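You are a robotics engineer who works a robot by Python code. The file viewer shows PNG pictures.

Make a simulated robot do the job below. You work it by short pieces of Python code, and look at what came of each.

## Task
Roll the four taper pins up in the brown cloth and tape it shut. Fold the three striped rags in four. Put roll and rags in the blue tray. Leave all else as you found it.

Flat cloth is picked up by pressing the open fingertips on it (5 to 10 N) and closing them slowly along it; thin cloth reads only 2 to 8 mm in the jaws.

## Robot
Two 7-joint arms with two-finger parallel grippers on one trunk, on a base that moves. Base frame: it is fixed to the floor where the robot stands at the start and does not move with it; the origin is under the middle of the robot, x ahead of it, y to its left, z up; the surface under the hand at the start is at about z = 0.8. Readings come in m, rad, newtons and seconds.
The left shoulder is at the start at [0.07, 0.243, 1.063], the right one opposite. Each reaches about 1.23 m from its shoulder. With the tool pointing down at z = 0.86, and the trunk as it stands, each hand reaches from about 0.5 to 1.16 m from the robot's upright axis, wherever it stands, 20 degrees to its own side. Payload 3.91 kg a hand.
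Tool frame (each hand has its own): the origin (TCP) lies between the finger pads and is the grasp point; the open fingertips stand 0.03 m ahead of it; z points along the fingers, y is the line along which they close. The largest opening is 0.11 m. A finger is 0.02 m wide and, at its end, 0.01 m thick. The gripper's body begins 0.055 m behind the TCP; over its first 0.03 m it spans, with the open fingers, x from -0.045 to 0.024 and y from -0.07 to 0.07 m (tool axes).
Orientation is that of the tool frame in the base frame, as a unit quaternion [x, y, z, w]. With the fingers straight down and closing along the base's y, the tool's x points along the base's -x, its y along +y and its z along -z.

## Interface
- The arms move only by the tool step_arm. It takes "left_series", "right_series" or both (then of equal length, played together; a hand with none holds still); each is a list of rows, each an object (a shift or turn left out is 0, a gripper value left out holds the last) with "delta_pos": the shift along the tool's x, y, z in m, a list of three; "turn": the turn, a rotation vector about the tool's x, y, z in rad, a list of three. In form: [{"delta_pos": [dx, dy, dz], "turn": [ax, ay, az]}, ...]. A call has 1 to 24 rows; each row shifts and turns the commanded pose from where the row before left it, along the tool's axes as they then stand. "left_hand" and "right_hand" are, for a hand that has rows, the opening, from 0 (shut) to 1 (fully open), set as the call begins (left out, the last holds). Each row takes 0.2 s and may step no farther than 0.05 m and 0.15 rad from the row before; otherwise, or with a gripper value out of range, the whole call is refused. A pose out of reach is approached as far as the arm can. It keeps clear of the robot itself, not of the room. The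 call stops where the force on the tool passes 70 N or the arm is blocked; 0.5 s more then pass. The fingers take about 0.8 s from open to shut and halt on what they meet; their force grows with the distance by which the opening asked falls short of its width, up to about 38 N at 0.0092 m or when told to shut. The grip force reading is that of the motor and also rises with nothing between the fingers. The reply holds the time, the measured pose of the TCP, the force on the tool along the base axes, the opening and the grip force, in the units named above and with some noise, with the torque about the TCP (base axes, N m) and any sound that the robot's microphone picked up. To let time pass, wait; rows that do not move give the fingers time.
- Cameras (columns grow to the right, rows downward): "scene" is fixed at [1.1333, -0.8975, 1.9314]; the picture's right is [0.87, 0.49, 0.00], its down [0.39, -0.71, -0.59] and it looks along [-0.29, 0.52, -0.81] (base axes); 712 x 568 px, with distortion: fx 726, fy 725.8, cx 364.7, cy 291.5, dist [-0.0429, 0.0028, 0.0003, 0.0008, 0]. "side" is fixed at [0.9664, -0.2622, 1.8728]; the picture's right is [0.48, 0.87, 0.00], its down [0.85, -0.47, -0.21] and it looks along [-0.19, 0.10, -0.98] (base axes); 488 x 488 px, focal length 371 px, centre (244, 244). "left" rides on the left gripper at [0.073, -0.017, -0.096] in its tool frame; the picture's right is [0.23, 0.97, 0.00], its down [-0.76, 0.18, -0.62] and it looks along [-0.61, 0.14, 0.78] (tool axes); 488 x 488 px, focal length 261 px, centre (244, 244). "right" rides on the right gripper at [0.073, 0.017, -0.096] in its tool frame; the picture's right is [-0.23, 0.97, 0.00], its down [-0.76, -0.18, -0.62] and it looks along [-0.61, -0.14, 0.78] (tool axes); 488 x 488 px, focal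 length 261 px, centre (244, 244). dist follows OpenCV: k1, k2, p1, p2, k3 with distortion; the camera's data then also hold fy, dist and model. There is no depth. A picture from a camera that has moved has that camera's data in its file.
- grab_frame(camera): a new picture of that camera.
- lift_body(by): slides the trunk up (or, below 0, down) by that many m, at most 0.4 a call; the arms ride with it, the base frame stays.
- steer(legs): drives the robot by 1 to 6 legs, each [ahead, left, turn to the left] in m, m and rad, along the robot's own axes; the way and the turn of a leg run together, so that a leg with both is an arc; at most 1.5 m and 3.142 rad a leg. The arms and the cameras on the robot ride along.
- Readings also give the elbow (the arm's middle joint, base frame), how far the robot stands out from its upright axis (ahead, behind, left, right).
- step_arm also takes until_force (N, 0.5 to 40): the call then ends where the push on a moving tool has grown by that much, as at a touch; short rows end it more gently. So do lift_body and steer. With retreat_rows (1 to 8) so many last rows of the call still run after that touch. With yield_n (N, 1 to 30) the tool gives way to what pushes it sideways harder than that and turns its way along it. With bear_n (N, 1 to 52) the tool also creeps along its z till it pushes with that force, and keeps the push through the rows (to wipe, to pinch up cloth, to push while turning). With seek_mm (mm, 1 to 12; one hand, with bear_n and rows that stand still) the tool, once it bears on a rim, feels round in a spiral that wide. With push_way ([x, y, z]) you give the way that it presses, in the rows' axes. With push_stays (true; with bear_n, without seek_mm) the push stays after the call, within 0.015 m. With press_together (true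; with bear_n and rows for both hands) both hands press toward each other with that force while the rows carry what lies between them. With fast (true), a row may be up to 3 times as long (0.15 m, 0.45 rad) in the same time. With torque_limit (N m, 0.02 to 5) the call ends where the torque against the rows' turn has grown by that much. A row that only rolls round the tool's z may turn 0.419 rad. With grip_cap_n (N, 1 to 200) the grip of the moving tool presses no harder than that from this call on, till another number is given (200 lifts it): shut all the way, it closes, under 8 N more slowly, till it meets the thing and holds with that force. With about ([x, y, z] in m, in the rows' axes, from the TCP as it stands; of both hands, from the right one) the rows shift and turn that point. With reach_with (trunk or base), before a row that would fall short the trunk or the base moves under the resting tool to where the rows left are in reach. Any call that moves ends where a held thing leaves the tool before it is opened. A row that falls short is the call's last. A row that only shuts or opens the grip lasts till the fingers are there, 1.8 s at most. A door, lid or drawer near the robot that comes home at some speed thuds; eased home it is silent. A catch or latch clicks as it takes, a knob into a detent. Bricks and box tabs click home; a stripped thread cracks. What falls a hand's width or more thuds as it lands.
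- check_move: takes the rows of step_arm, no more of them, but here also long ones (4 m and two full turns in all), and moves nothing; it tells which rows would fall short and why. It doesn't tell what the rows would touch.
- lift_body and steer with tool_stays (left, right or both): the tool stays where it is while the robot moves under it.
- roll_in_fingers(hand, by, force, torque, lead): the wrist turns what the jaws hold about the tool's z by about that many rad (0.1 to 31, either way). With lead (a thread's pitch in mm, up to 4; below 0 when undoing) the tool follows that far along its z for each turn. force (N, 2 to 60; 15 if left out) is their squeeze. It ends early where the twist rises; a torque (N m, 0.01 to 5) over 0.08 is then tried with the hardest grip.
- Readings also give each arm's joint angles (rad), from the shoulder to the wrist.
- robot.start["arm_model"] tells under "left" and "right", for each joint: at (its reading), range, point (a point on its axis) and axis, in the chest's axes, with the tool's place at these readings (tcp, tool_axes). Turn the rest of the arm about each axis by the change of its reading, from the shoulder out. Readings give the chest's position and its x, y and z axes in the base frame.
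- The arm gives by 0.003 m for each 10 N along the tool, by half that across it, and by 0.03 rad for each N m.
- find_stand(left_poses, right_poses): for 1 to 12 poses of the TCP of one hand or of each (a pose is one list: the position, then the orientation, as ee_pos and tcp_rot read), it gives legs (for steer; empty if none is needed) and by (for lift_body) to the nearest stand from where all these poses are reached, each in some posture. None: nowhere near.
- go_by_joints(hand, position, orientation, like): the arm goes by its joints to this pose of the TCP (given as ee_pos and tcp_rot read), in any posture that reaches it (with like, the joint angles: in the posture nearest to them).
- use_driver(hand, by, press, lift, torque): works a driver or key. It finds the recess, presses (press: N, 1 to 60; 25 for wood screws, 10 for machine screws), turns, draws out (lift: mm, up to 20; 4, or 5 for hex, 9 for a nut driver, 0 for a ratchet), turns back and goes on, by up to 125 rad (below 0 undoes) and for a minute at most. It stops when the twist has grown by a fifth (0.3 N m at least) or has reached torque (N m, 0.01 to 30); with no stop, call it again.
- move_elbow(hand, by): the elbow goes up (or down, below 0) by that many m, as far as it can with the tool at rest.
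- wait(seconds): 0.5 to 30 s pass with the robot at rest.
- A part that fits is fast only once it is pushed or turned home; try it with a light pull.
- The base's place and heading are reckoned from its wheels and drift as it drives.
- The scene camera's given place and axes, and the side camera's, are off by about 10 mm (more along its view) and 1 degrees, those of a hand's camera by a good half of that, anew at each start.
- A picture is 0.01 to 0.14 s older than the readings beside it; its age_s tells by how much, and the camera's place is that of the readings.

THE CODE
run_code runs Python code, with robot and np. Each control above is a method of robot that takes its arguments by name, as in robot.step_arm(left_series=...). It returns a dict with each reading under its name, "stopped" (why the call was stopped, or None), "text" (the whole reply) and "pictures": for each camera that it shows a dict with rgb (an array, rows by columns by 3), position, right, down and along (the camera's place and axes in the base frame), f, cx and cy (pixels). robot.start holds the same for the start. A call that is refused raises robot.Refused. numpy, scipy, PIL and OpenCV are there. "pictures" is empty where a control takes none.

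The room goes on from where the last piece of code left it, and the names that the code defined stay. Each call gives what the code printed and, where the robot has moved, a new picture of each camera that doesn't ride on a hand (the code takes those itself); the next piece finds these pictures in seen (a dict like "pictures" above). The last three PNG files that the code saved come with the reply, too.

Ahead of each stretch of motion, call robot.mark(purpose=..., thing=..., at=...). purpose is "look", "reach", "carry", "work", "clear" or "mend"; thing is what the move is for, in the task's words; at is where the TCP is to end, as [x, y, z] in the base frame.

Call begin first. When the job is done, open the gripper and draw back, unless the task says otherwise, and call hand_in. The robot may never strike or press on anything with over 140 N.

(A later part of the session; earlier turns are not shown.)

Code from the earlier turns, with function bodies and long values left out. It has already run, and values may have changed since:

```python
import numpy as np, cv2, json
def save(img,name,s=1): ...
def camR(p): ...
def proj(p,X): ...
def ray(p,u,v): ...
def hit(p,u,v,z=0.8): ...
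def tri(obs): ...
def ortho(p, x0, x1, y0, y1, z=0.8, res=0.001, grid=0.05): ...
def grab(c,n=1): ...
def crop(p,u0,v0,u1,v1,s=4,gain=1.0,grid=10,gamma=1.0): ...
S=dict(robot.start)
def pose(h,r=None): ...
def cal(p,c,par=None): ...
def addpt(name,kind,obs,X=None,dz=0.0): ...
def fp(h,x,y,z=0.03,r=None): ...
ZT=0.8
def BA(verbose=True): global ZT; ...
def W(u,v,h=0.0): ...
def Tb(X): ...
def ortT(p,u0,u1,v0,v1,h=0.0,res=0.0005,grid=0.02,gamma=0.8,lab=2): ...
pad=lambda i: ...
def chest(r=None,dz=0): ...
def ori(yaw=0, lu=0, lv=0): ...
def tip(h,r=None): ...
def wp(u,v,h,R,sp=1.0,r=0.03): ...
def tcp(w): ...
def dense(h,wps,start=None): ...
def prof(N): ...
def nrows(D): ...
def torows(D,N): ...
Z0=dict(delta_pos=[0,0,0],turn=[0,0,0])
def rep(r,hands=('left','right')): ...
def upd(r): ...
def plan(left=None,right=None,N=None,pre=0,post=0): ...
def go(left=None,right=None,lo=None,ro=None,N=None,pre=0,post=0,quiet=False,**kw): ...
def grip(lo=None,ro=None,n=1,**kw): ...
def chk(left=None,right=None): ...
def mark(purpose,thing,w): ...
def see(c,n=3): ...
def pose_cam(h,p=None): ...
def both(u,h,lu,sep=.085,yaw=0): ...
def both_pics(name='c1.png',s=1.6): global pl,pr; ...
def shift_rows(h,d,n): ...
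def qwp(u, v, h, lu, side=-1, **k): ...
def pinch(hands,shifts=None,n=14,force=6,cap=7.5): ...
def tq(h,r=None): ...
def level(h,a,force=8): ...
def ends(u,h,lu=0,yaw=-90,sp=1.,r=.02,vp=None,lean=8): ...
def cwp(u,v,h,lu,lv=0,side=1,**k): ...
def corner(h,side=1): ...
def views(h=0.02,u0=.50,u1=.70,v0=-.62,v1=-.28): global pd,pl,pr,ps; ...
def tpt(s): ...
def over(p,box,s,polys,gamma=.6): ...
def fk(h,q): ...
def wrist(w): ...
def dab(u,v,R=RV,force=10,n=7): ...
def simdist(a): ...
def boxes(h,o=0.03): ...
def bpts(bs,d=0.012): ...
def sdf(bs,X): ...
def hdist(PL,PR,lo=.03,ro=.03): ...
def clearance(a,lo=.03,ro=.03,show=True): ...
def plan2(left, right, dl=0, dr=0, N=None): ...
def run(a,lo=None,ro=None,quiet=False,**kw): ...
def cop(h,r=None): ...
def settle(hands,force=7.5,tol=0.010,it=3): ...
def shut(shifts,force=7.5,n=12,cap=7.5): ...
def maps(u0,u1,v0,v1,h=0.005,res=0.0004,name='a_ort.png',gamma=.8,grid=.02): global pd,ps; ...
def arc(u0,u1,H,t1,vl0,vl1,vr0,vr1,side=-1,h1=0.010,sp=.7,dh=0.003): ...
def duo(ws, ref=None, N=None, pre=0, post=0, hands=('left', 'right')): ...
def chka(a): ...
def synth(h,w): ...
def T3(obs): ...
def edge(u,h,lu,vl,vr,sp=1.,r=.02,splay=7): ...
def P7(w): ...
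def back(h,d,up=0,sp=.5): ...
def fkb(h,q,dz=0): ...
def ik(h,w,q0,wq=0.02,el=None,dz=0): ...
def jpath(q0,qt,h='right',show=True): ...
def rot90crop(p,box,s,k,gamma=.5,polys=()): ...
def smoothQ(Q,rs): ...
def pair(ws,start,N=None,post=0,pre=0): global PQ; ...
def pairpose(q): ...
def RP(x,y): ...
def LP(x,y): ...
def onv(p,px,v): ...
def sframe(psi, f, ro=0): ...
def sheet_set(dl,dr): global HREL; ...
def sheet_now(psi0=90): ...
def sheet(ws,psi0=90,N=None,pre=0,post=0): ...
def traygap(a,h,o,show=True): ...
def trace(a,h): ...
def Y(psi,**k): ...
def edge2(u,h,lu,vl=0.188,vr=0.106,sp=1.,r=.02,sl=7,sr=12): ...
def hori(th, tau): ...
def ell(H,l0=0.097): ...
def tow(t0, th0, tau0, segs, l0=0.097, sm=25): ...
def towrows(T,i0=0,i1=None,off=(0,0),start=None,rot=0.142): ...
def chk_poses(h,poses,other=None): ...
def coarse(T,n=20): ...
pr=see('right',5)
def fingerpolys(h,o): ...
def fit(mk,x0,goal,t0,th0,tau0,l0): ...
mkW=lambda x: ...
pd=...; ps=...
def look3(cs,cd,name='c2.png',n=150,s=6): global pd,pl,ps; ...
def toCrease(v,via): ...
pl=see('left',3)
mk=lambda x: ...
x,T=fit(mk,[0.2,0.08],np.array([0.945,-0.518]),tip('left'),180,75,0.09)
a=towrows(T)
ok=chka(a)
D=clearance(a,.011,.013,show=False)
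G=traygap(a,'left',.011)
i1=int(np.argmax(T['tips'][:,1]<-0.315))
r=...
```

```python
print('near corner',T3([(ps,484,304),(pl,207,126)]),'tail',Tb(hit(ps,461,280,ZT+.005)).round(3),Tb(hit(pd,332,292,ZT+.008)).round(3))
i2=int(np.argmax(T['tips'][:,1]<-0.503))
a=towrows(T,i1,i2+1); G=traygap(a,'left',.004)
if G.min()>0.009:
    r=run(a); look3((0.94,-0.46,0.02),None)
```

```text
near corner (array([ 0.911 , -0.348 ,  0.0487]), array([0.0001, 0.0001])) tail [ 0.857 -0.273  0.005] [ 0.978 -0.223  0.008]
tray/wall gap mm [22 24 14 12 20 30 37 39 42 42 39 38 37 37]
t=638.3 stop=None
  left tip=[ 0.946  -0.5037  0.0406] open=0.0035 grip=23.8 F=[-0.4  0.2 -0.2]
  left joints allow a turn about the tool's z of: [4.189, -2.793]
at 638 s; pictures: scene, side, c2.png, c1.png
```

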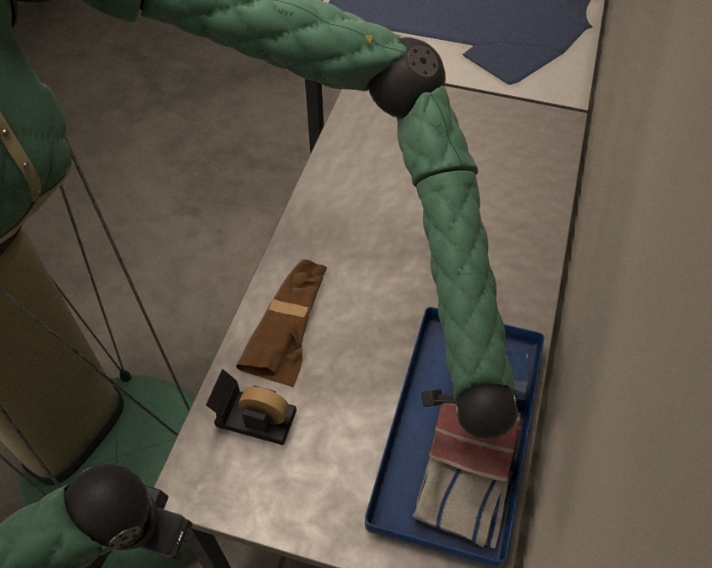

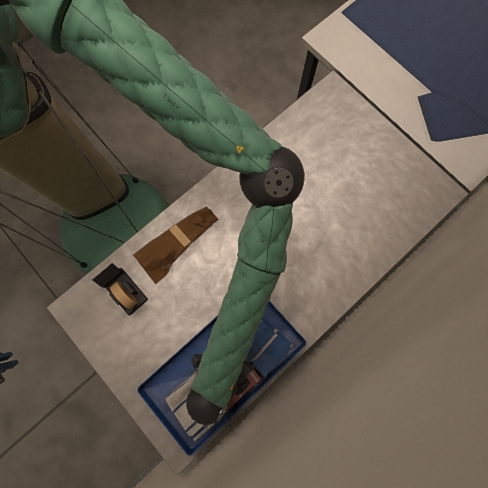

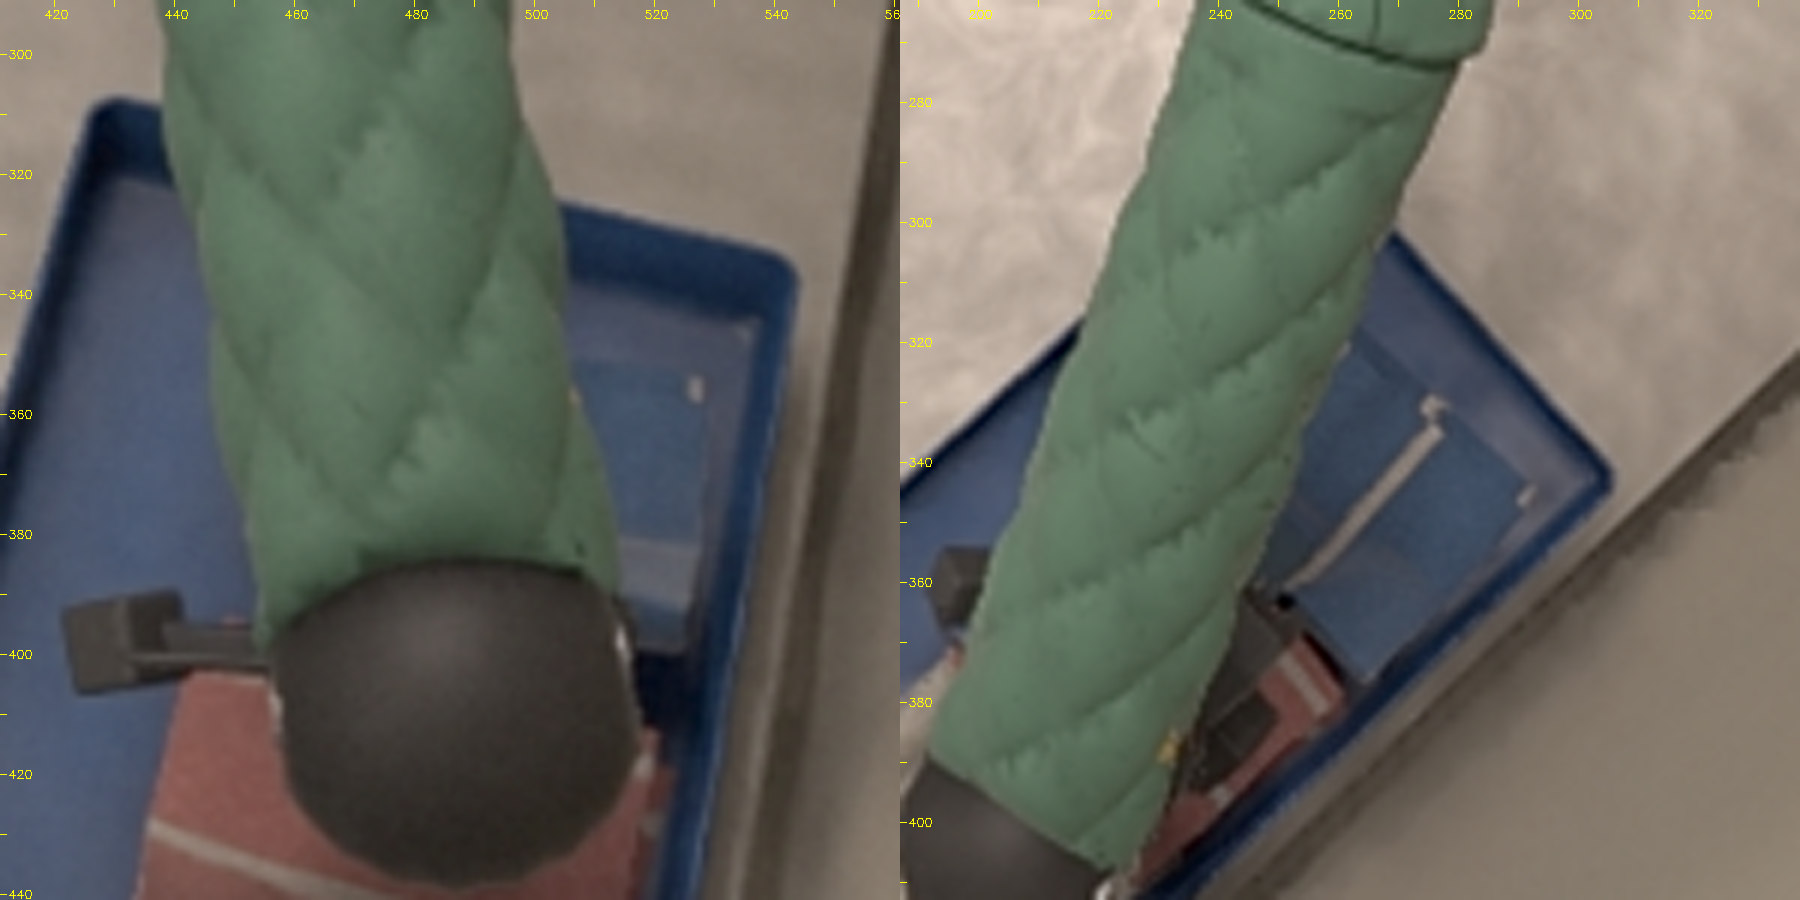

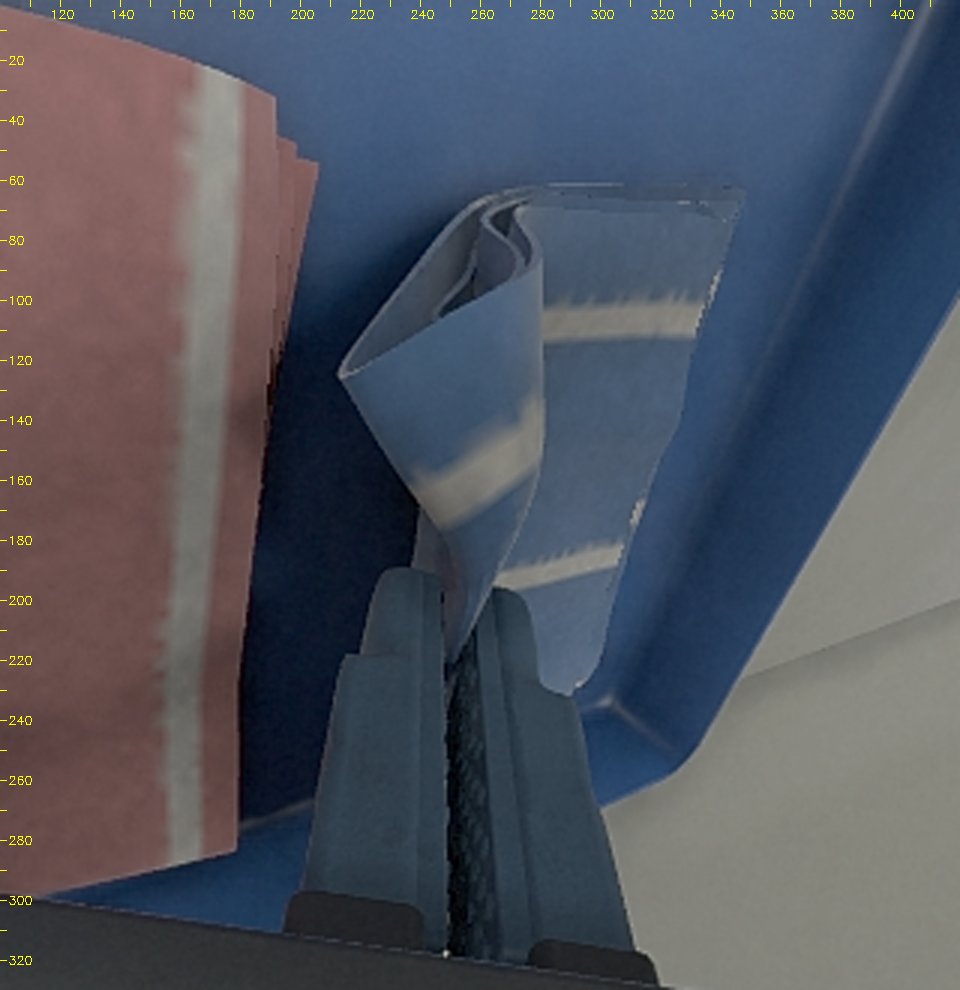

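```python
a=plan(left=[wp(0.946,-0.515,0.026,hori(270,40),sp=.2)])
G=traygap(a,'left',.004)
if G.min()>0.015:
    r=run(a)
    L=[back('left',0.04),wp(0.90,-0.52,0.125,hori(262,24)),wp(0.66,-0.39,0.115,ori(-70,0,4)),wp(0.563,-0.39,0.075,ori(-90,0,7),sp=.7)]
    Rr_=[wp(0.562,-0.58,0.155,ori(90,0,-8)),wp(0.562,-0.494,0.075,ori(90,0,-7),sp=.7)]
    a=plan2(L,Rr_,dl=0,dr=5); ok=chka(a); D=clearance(a,.105,.105); G=traygap(a,'left',.016)
    print(trace(a,'left').round(3)[::2]); print(trace(a,'right').round(3)[::2])
```

```text
tray/wall gap mm [36 35 34 34]
t=640.1 stop=None
  left tip=[ 0.9459 -0.5139  0.0267] open=0.0035 grip=23.3 F=[-0.3  0.1 -0.3]
  left joints allow a turn about the tool's z of: [4.189, -2.793]
18 rows: every row is in reach
hand gap mm [305 296 288 295 309 301 281 256 221 186 155 128 105  88  74  58  42  35] | body low [0.055 0.156] max u [0.993 0.649]
tray/wall gap mm [ 36  43  76  94  93  81  73  71  76  82  93 109 129 150 172 190 205 212]
[[ 0.946 -0.521  0.035]
 [ 0.933 -0.534  0.076]
 [ 0.892 -0.516  0.121]
 [ 0.841 -0.488  0.123]
 [ 0.789 -0.46   0.12 ]
 [ 0.736 -0.431  0.118]
 [ 0.683 -0.403  0.116]
 [ 0.629 -0.39   0.102]
 [ 0.575 -0.39   0.08 ]]
[[ 0.578 -0.933  0.167]
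 [ 0.578 -0.933  0.167]
 [ 0.578 -0.933  0.167]
 [ 0.575 -0.866  0.165]
 [ 0.571 -0.78   0.162]
 [ 0.567 -0.694  0.159]
 [ 0.563 -0.607  0.156]
 [ 0.562 -0.548  0.125]
 [ 0.562 -0.504  0.084]]
at 640 s; pictures: scene, side
```

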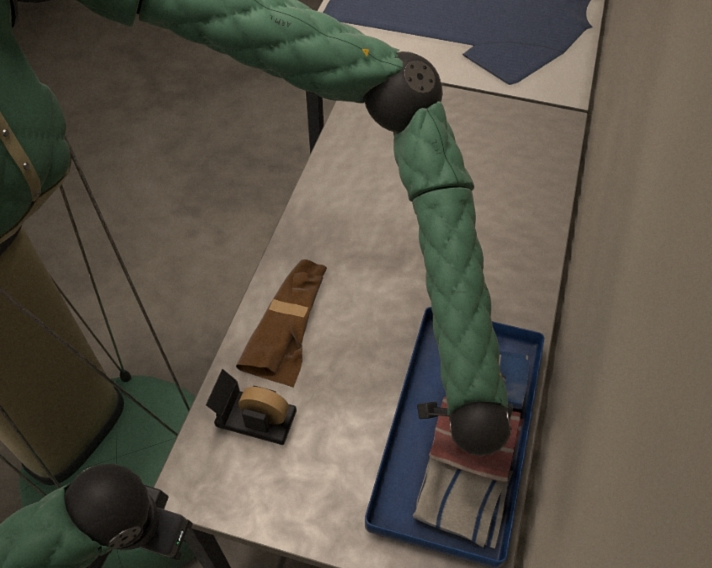

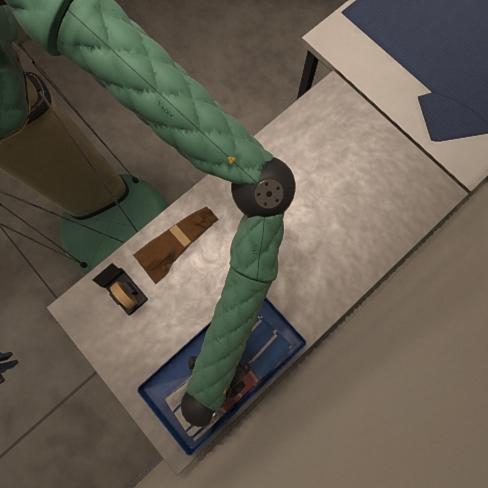

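```python
ps=see('scene',5); pd=see('side',5); PS9,PD9=ps,pd
save(np.vstack([ortT(ps,0.48,0.66,-0.64,-0.28,h=.012,res=.00025),ortT(pd,0.48,0.66,-0.64,-0.28,h=.012,res=.00025)]),'c2.png')
if ok and D.min()>0.02 and G.min()>0.015:
    n1=5
    mark('clear','blue striped rag',W(0.90,-0.53,0.15))
    r=run({'left_series':[Z0]*3+a['left_series'][:n1]},lo=0.017)
    if not r['stopped']:
        mark('reach','roll',W(0.563,-0.386,0.105))
        r=run({k:v[n1:] for k,v in a.items()},lo=0.105,ro=0.105)
    both_pics()
    maps(0.79,1.05,-0.82,-0.36,h=0.012,res=0.0005)
```

```text
t=642.6 stop=None
  left tip=[ 0.8922 -0.5157  0.1209] open=0.0165 grip=0.1 F=[-0.4  0.3 -0.6]
  left joints allow a turn about the tool's z of: [4.189, -2.269]
t=646.2 stop=None
  left tip=[ 0.5625 -0.3901  0.0744] open=0.1050 grip=0.0 F=[-1.   0.9 -0.3]
  right tip=[ 0.5625 -0.4915  0.0743] open=0.1050 grip=0.1 F=[-0.5 -0.5  0.4]
  left joints allow a turn about the tool's z of: [3.142, -3.142] | right joints allow a turn about the tool's z of: [2.618, -3.491]
at 646 s; pictures: scene, side, c2.png, c1.png, a_ort.png
```

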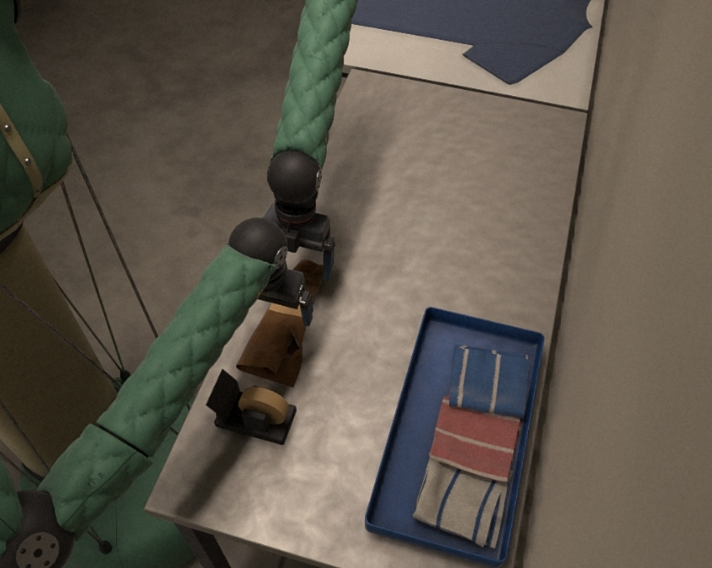

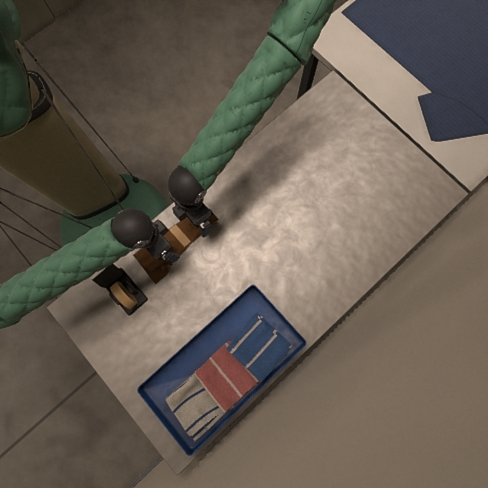

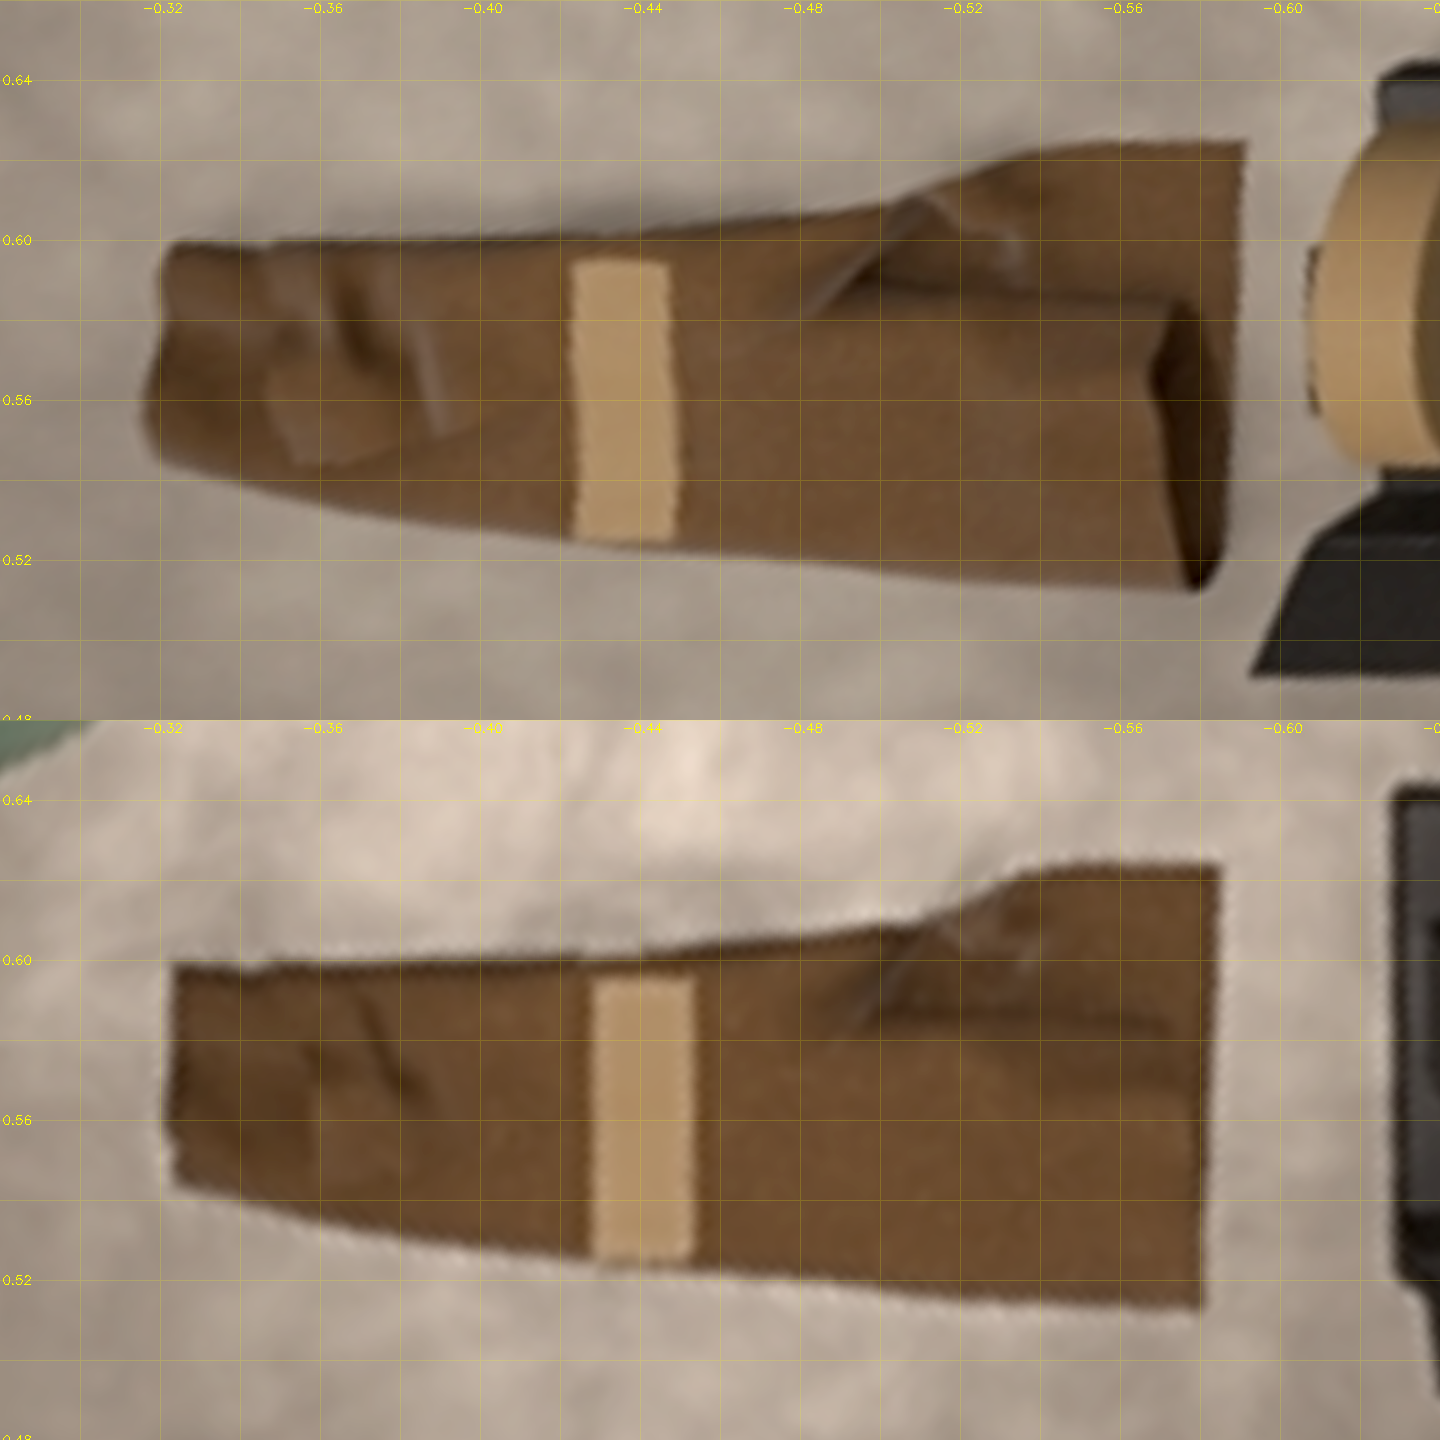

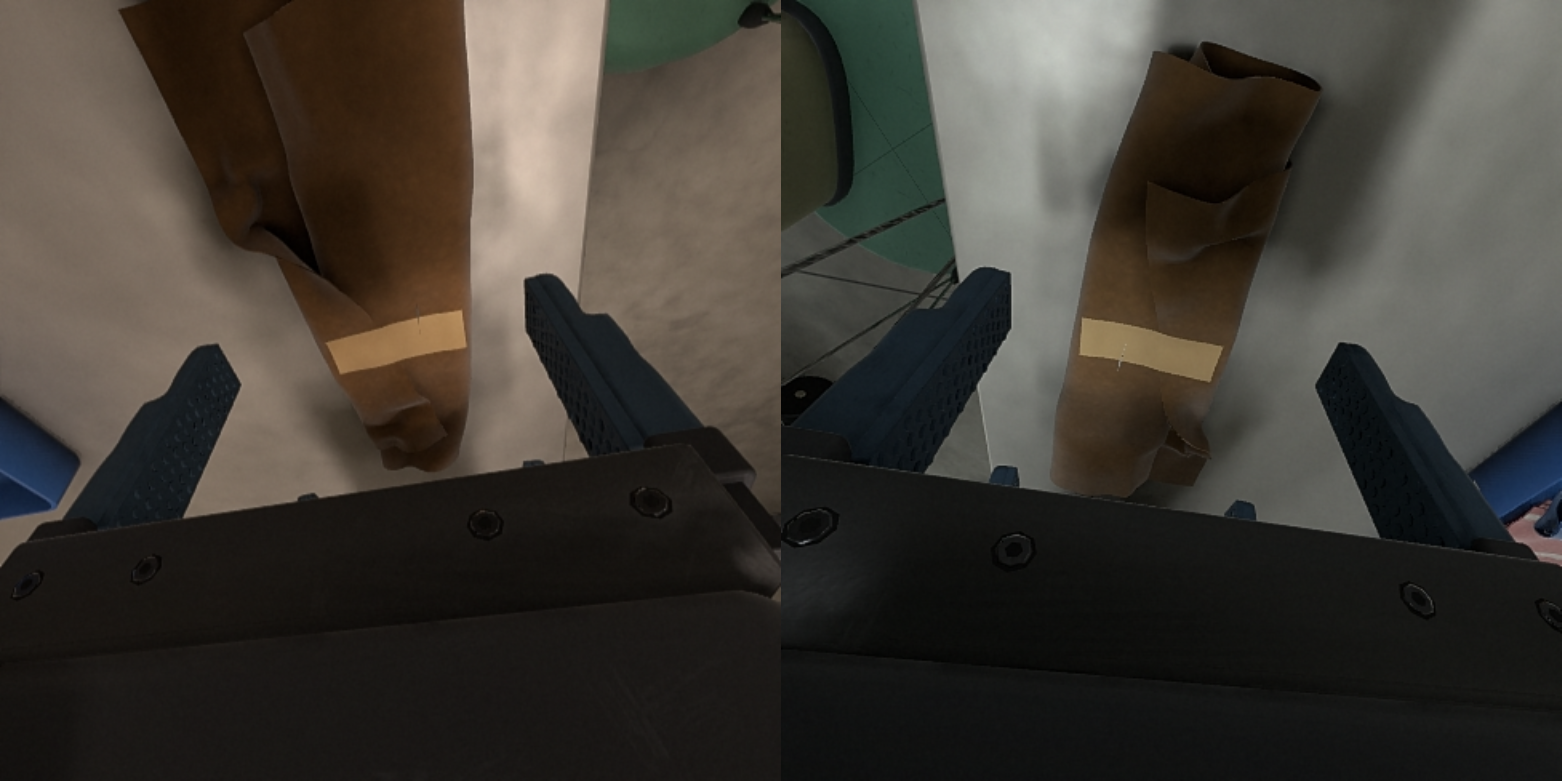

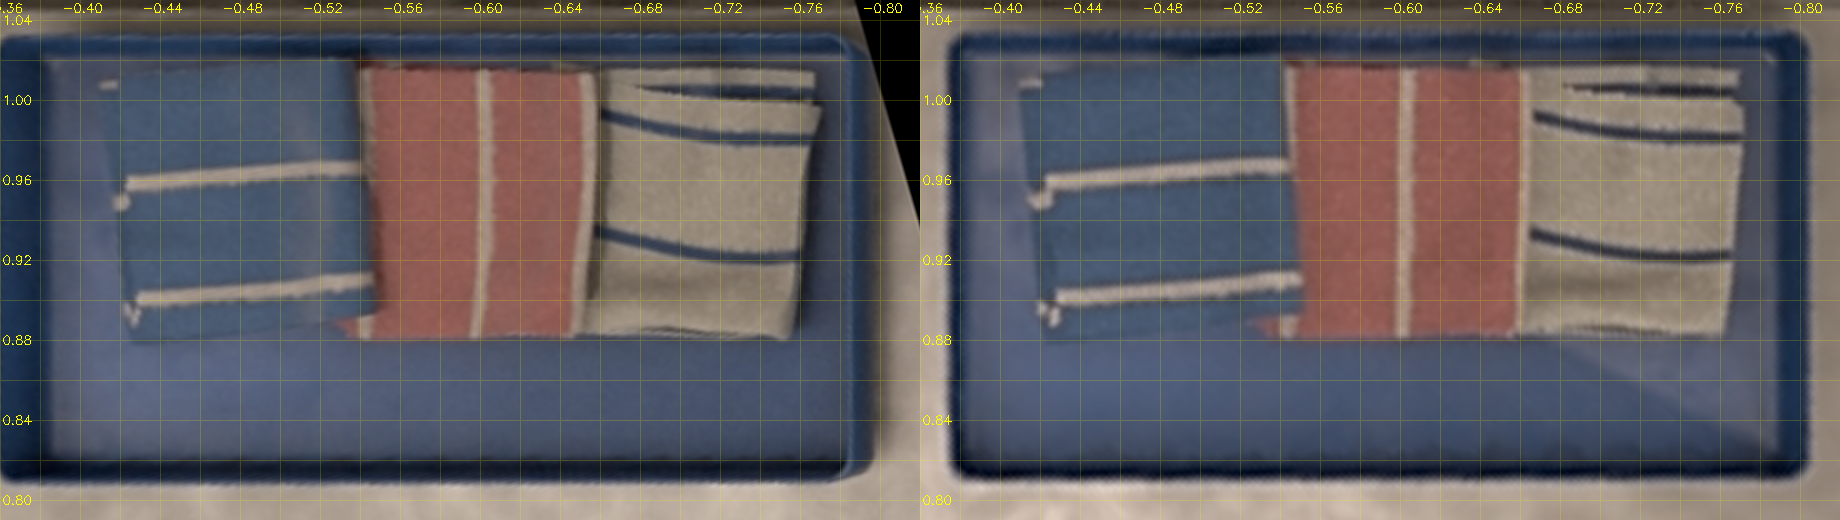

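```python
gl=wp(0.561,-0.395,0.0058,ori(-90,0,7),sp=.3); gr=wp(0.560,-0.490,0.0058,ori(90,0,-7),sp=.3)
a=plan([wp(0.561,-0.394,0.03,gl['R'],sp=.5,r=.01),gl],[wp(0.560,-0.490,0.03,gr['R'],sp=.5,r=.01),gr]); ok=chka(a); D=clearance(a,.105,.105)
def fp(w,o):
    out=[]
    for s in(1,-1):
        out.append(([w['p']+w['R'].apply([x,s*y,0]) for x,y in((-.01,o/2),(.01,o/2),(.01,o/2+.011),(-.01,o/2+.011))],(0,255,0)))
    return out
save(np.hstack([over(pr,(60,0,400,320),2.5,fp(gr,.105)+fp(gl,.105)),over(pl,(100,0,440,320),2.5,fp(gl,.105)+fp(gr,.105))]),'c1.png')
```

```text
5 rows: every row is in reach
hand gap mm [31 29 27 27 26] | body low [0.087 0.087] max u [0.633 0.632]
at 646 s; pictures: scene, side, c1.png
```

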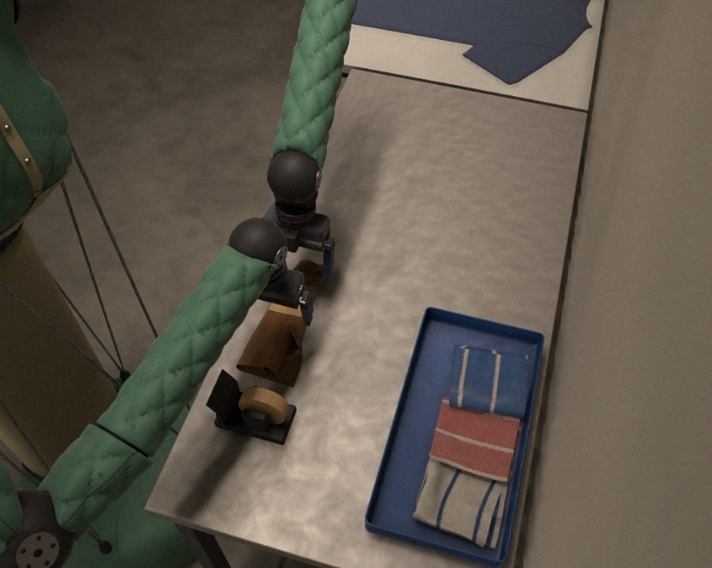

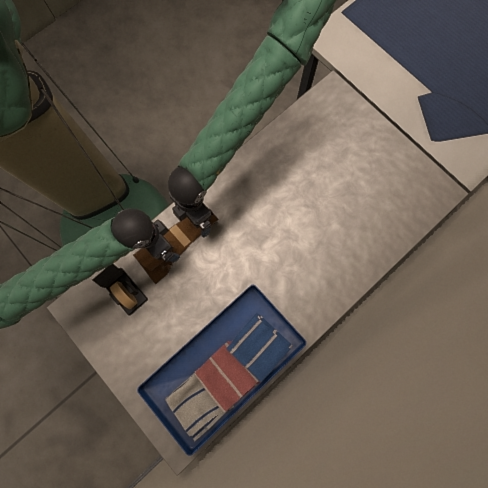

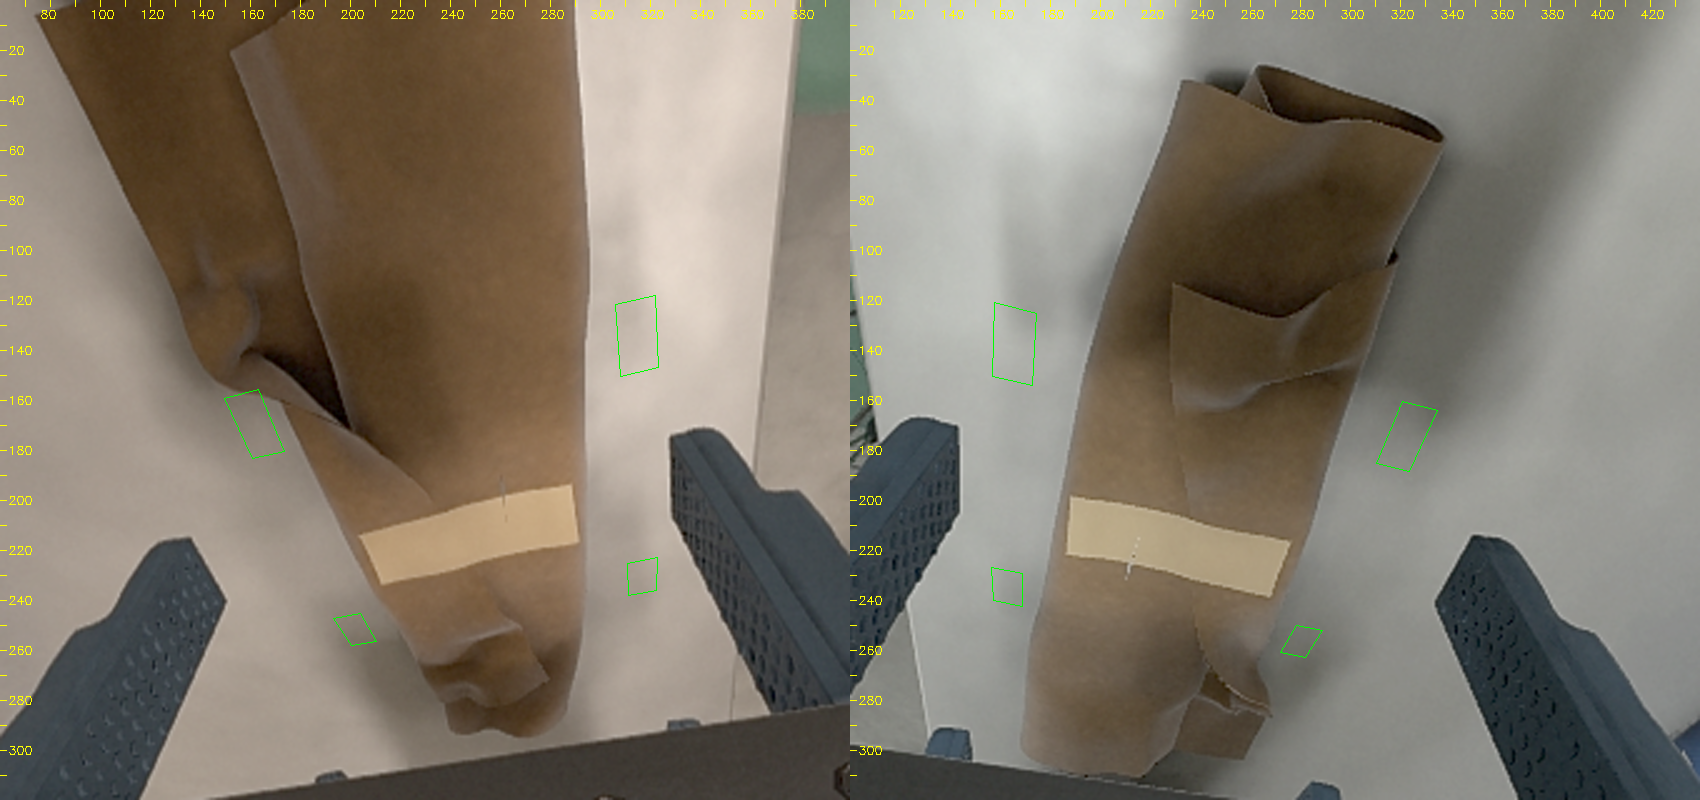

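```python
gl=wp(0.561,-0.395,0.0058,ori(-90,0,7),sp=.3); gr=wp(0.562,-0.490,0.0058,ori(90,0,-7),sp=.3)
a=plan([wp(0.561,-0.394,0.03,gl['R'],sp=.5,r=.01),gl],[wp(0.563,-0.490,0.03,gr['R'],sp=.5,r=.01),gr]); D=clearance(a,.105,.105)
if D.min()>0.018:
    mark('reach','roll',W(0.561,-0.391,0.036))
    r=run(a)
    if not r['stopped'] and abs(S['left_ft_force'][2])<6 and abs(S['right_ft_force'][2])<6:
        r=grip(lo=0,ro=0,n=2,grip_cap_n=14)
    both_pics()
```

```text
hand gap mm [31 29 27 27 26] | body low [0.087 0.087] max u [0.633 0.633]
t=647.7 stop=None
  left tip=[ 0.5617 -0.3959  0.0058] open=0.1050 grip=0.0 F=[-0.8  0.9 -0.3]
  right tip=[ 0.5619 -0.4902  0.0061] open=0.1050 grip=0.1 F=[-0.7  0.3 -0.4]
  left joints allow a turn about the tool's z of: [3.316, -3.316] | right joints allow a turn about the tool's z of: [2.618, -3.491]
t=651.6 stop=None
  left tip=[ 0.5616 -0.3959  0.0058] open=0.0621 grip=11.7 F=[-0.2  0.2  0.5]
  right tip=[ 0.5621 -0.4908  0.0066] open=0.0648 grip=11.8 F=[-0.8 -0.8  1.5]
  left joints allow a turn about the tool's z of: [3.316, -3.316] | right joints allow a turn about the tool's z of: [2.618, -3.491]
at 652 s; pictures: scene, side, c1.png
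```

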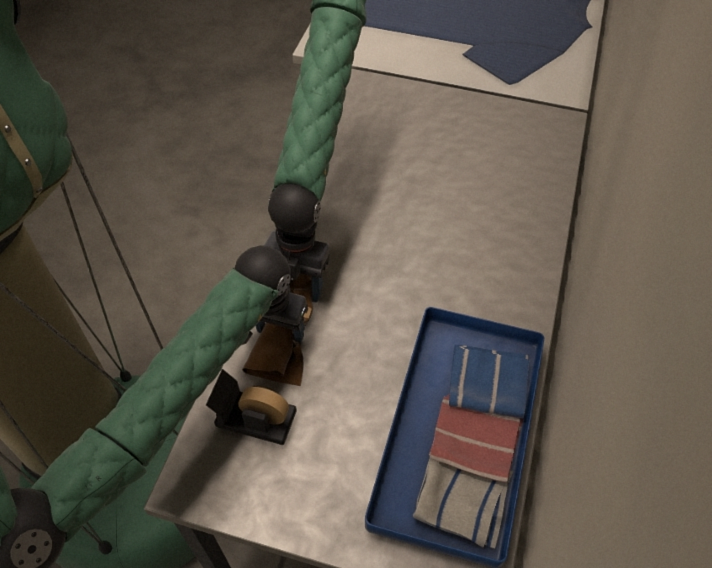

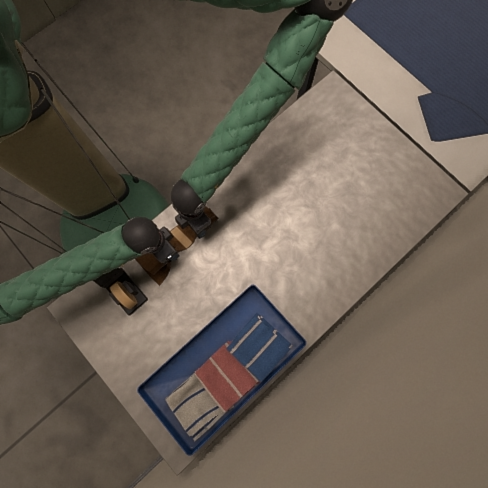

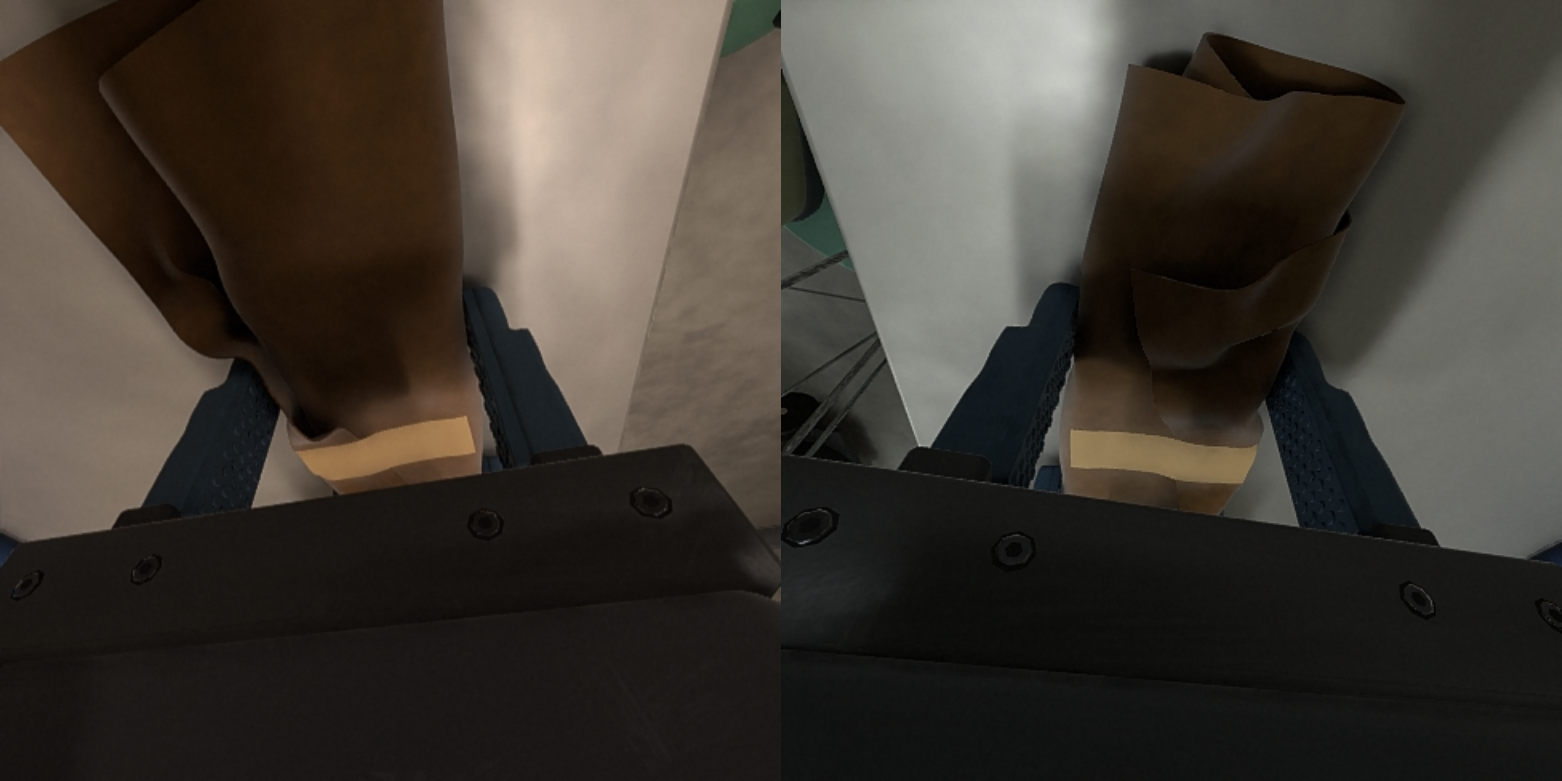

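```python
mark('carry','roll',W(0.872,-0.478,0.043))
r=grip(lo=0,ro=0,n=2,grip_cap_n=30)
ol,or_=S['left_opening'],S['right_opening']
if min(ol,or_)>0.03:
    a=duo([dict(h=0.024,sp=.15)],post=2); D=clearance(a,ol,or_)
    if D.min()>0.015:
        r=run(a)
both_pics()
ps=see('scene'); pd=see('side'); save(np.hstack([crop(ps,210,240,370,400,s=5,gamma=.6),crop(pd,100,160,260,320,s=5,gamma=.6)]),'c2.png')
```

```text
t=652.2 stop=None
  left tip=[ 0.5616 -0.3957  0.0061] open=0.0605 grip=29.8 F=[-1.7  2.4  1.1]
  right tip=[ 0.5621 -0.4905  0.0066] open=0.0640 grip=28.3 F=[-0.6 -2.6  3.6]
  left joints allow a turn about the tool's z of: [3.316, -3.316] | right joints allow a turn about the tool's z of: [2.618, -3.491]
hand gap mm [26 26 26 26 26 26] | body low [0.091 0.091] max u [0.631 0.633]
t=653.5 stop=None
  left tip=[ 0.5618 -0.3956  0.0223] open=0.0597 grip=26.4 F=[-1.6  2.2 -4.1]
  right tip=[ 0.5622 -0.4905  0.0219] open=0.0629 grip=24.2 F=[ 0.5 -2.3 -4. ]
  left joints allow a turn about the tool's z of: [3.142, -3.316] | right joints allow a turn about the tool's z of: [2.618, -3.665]
at 654 s; pictures: scene, side, c1.png, c2.png
```

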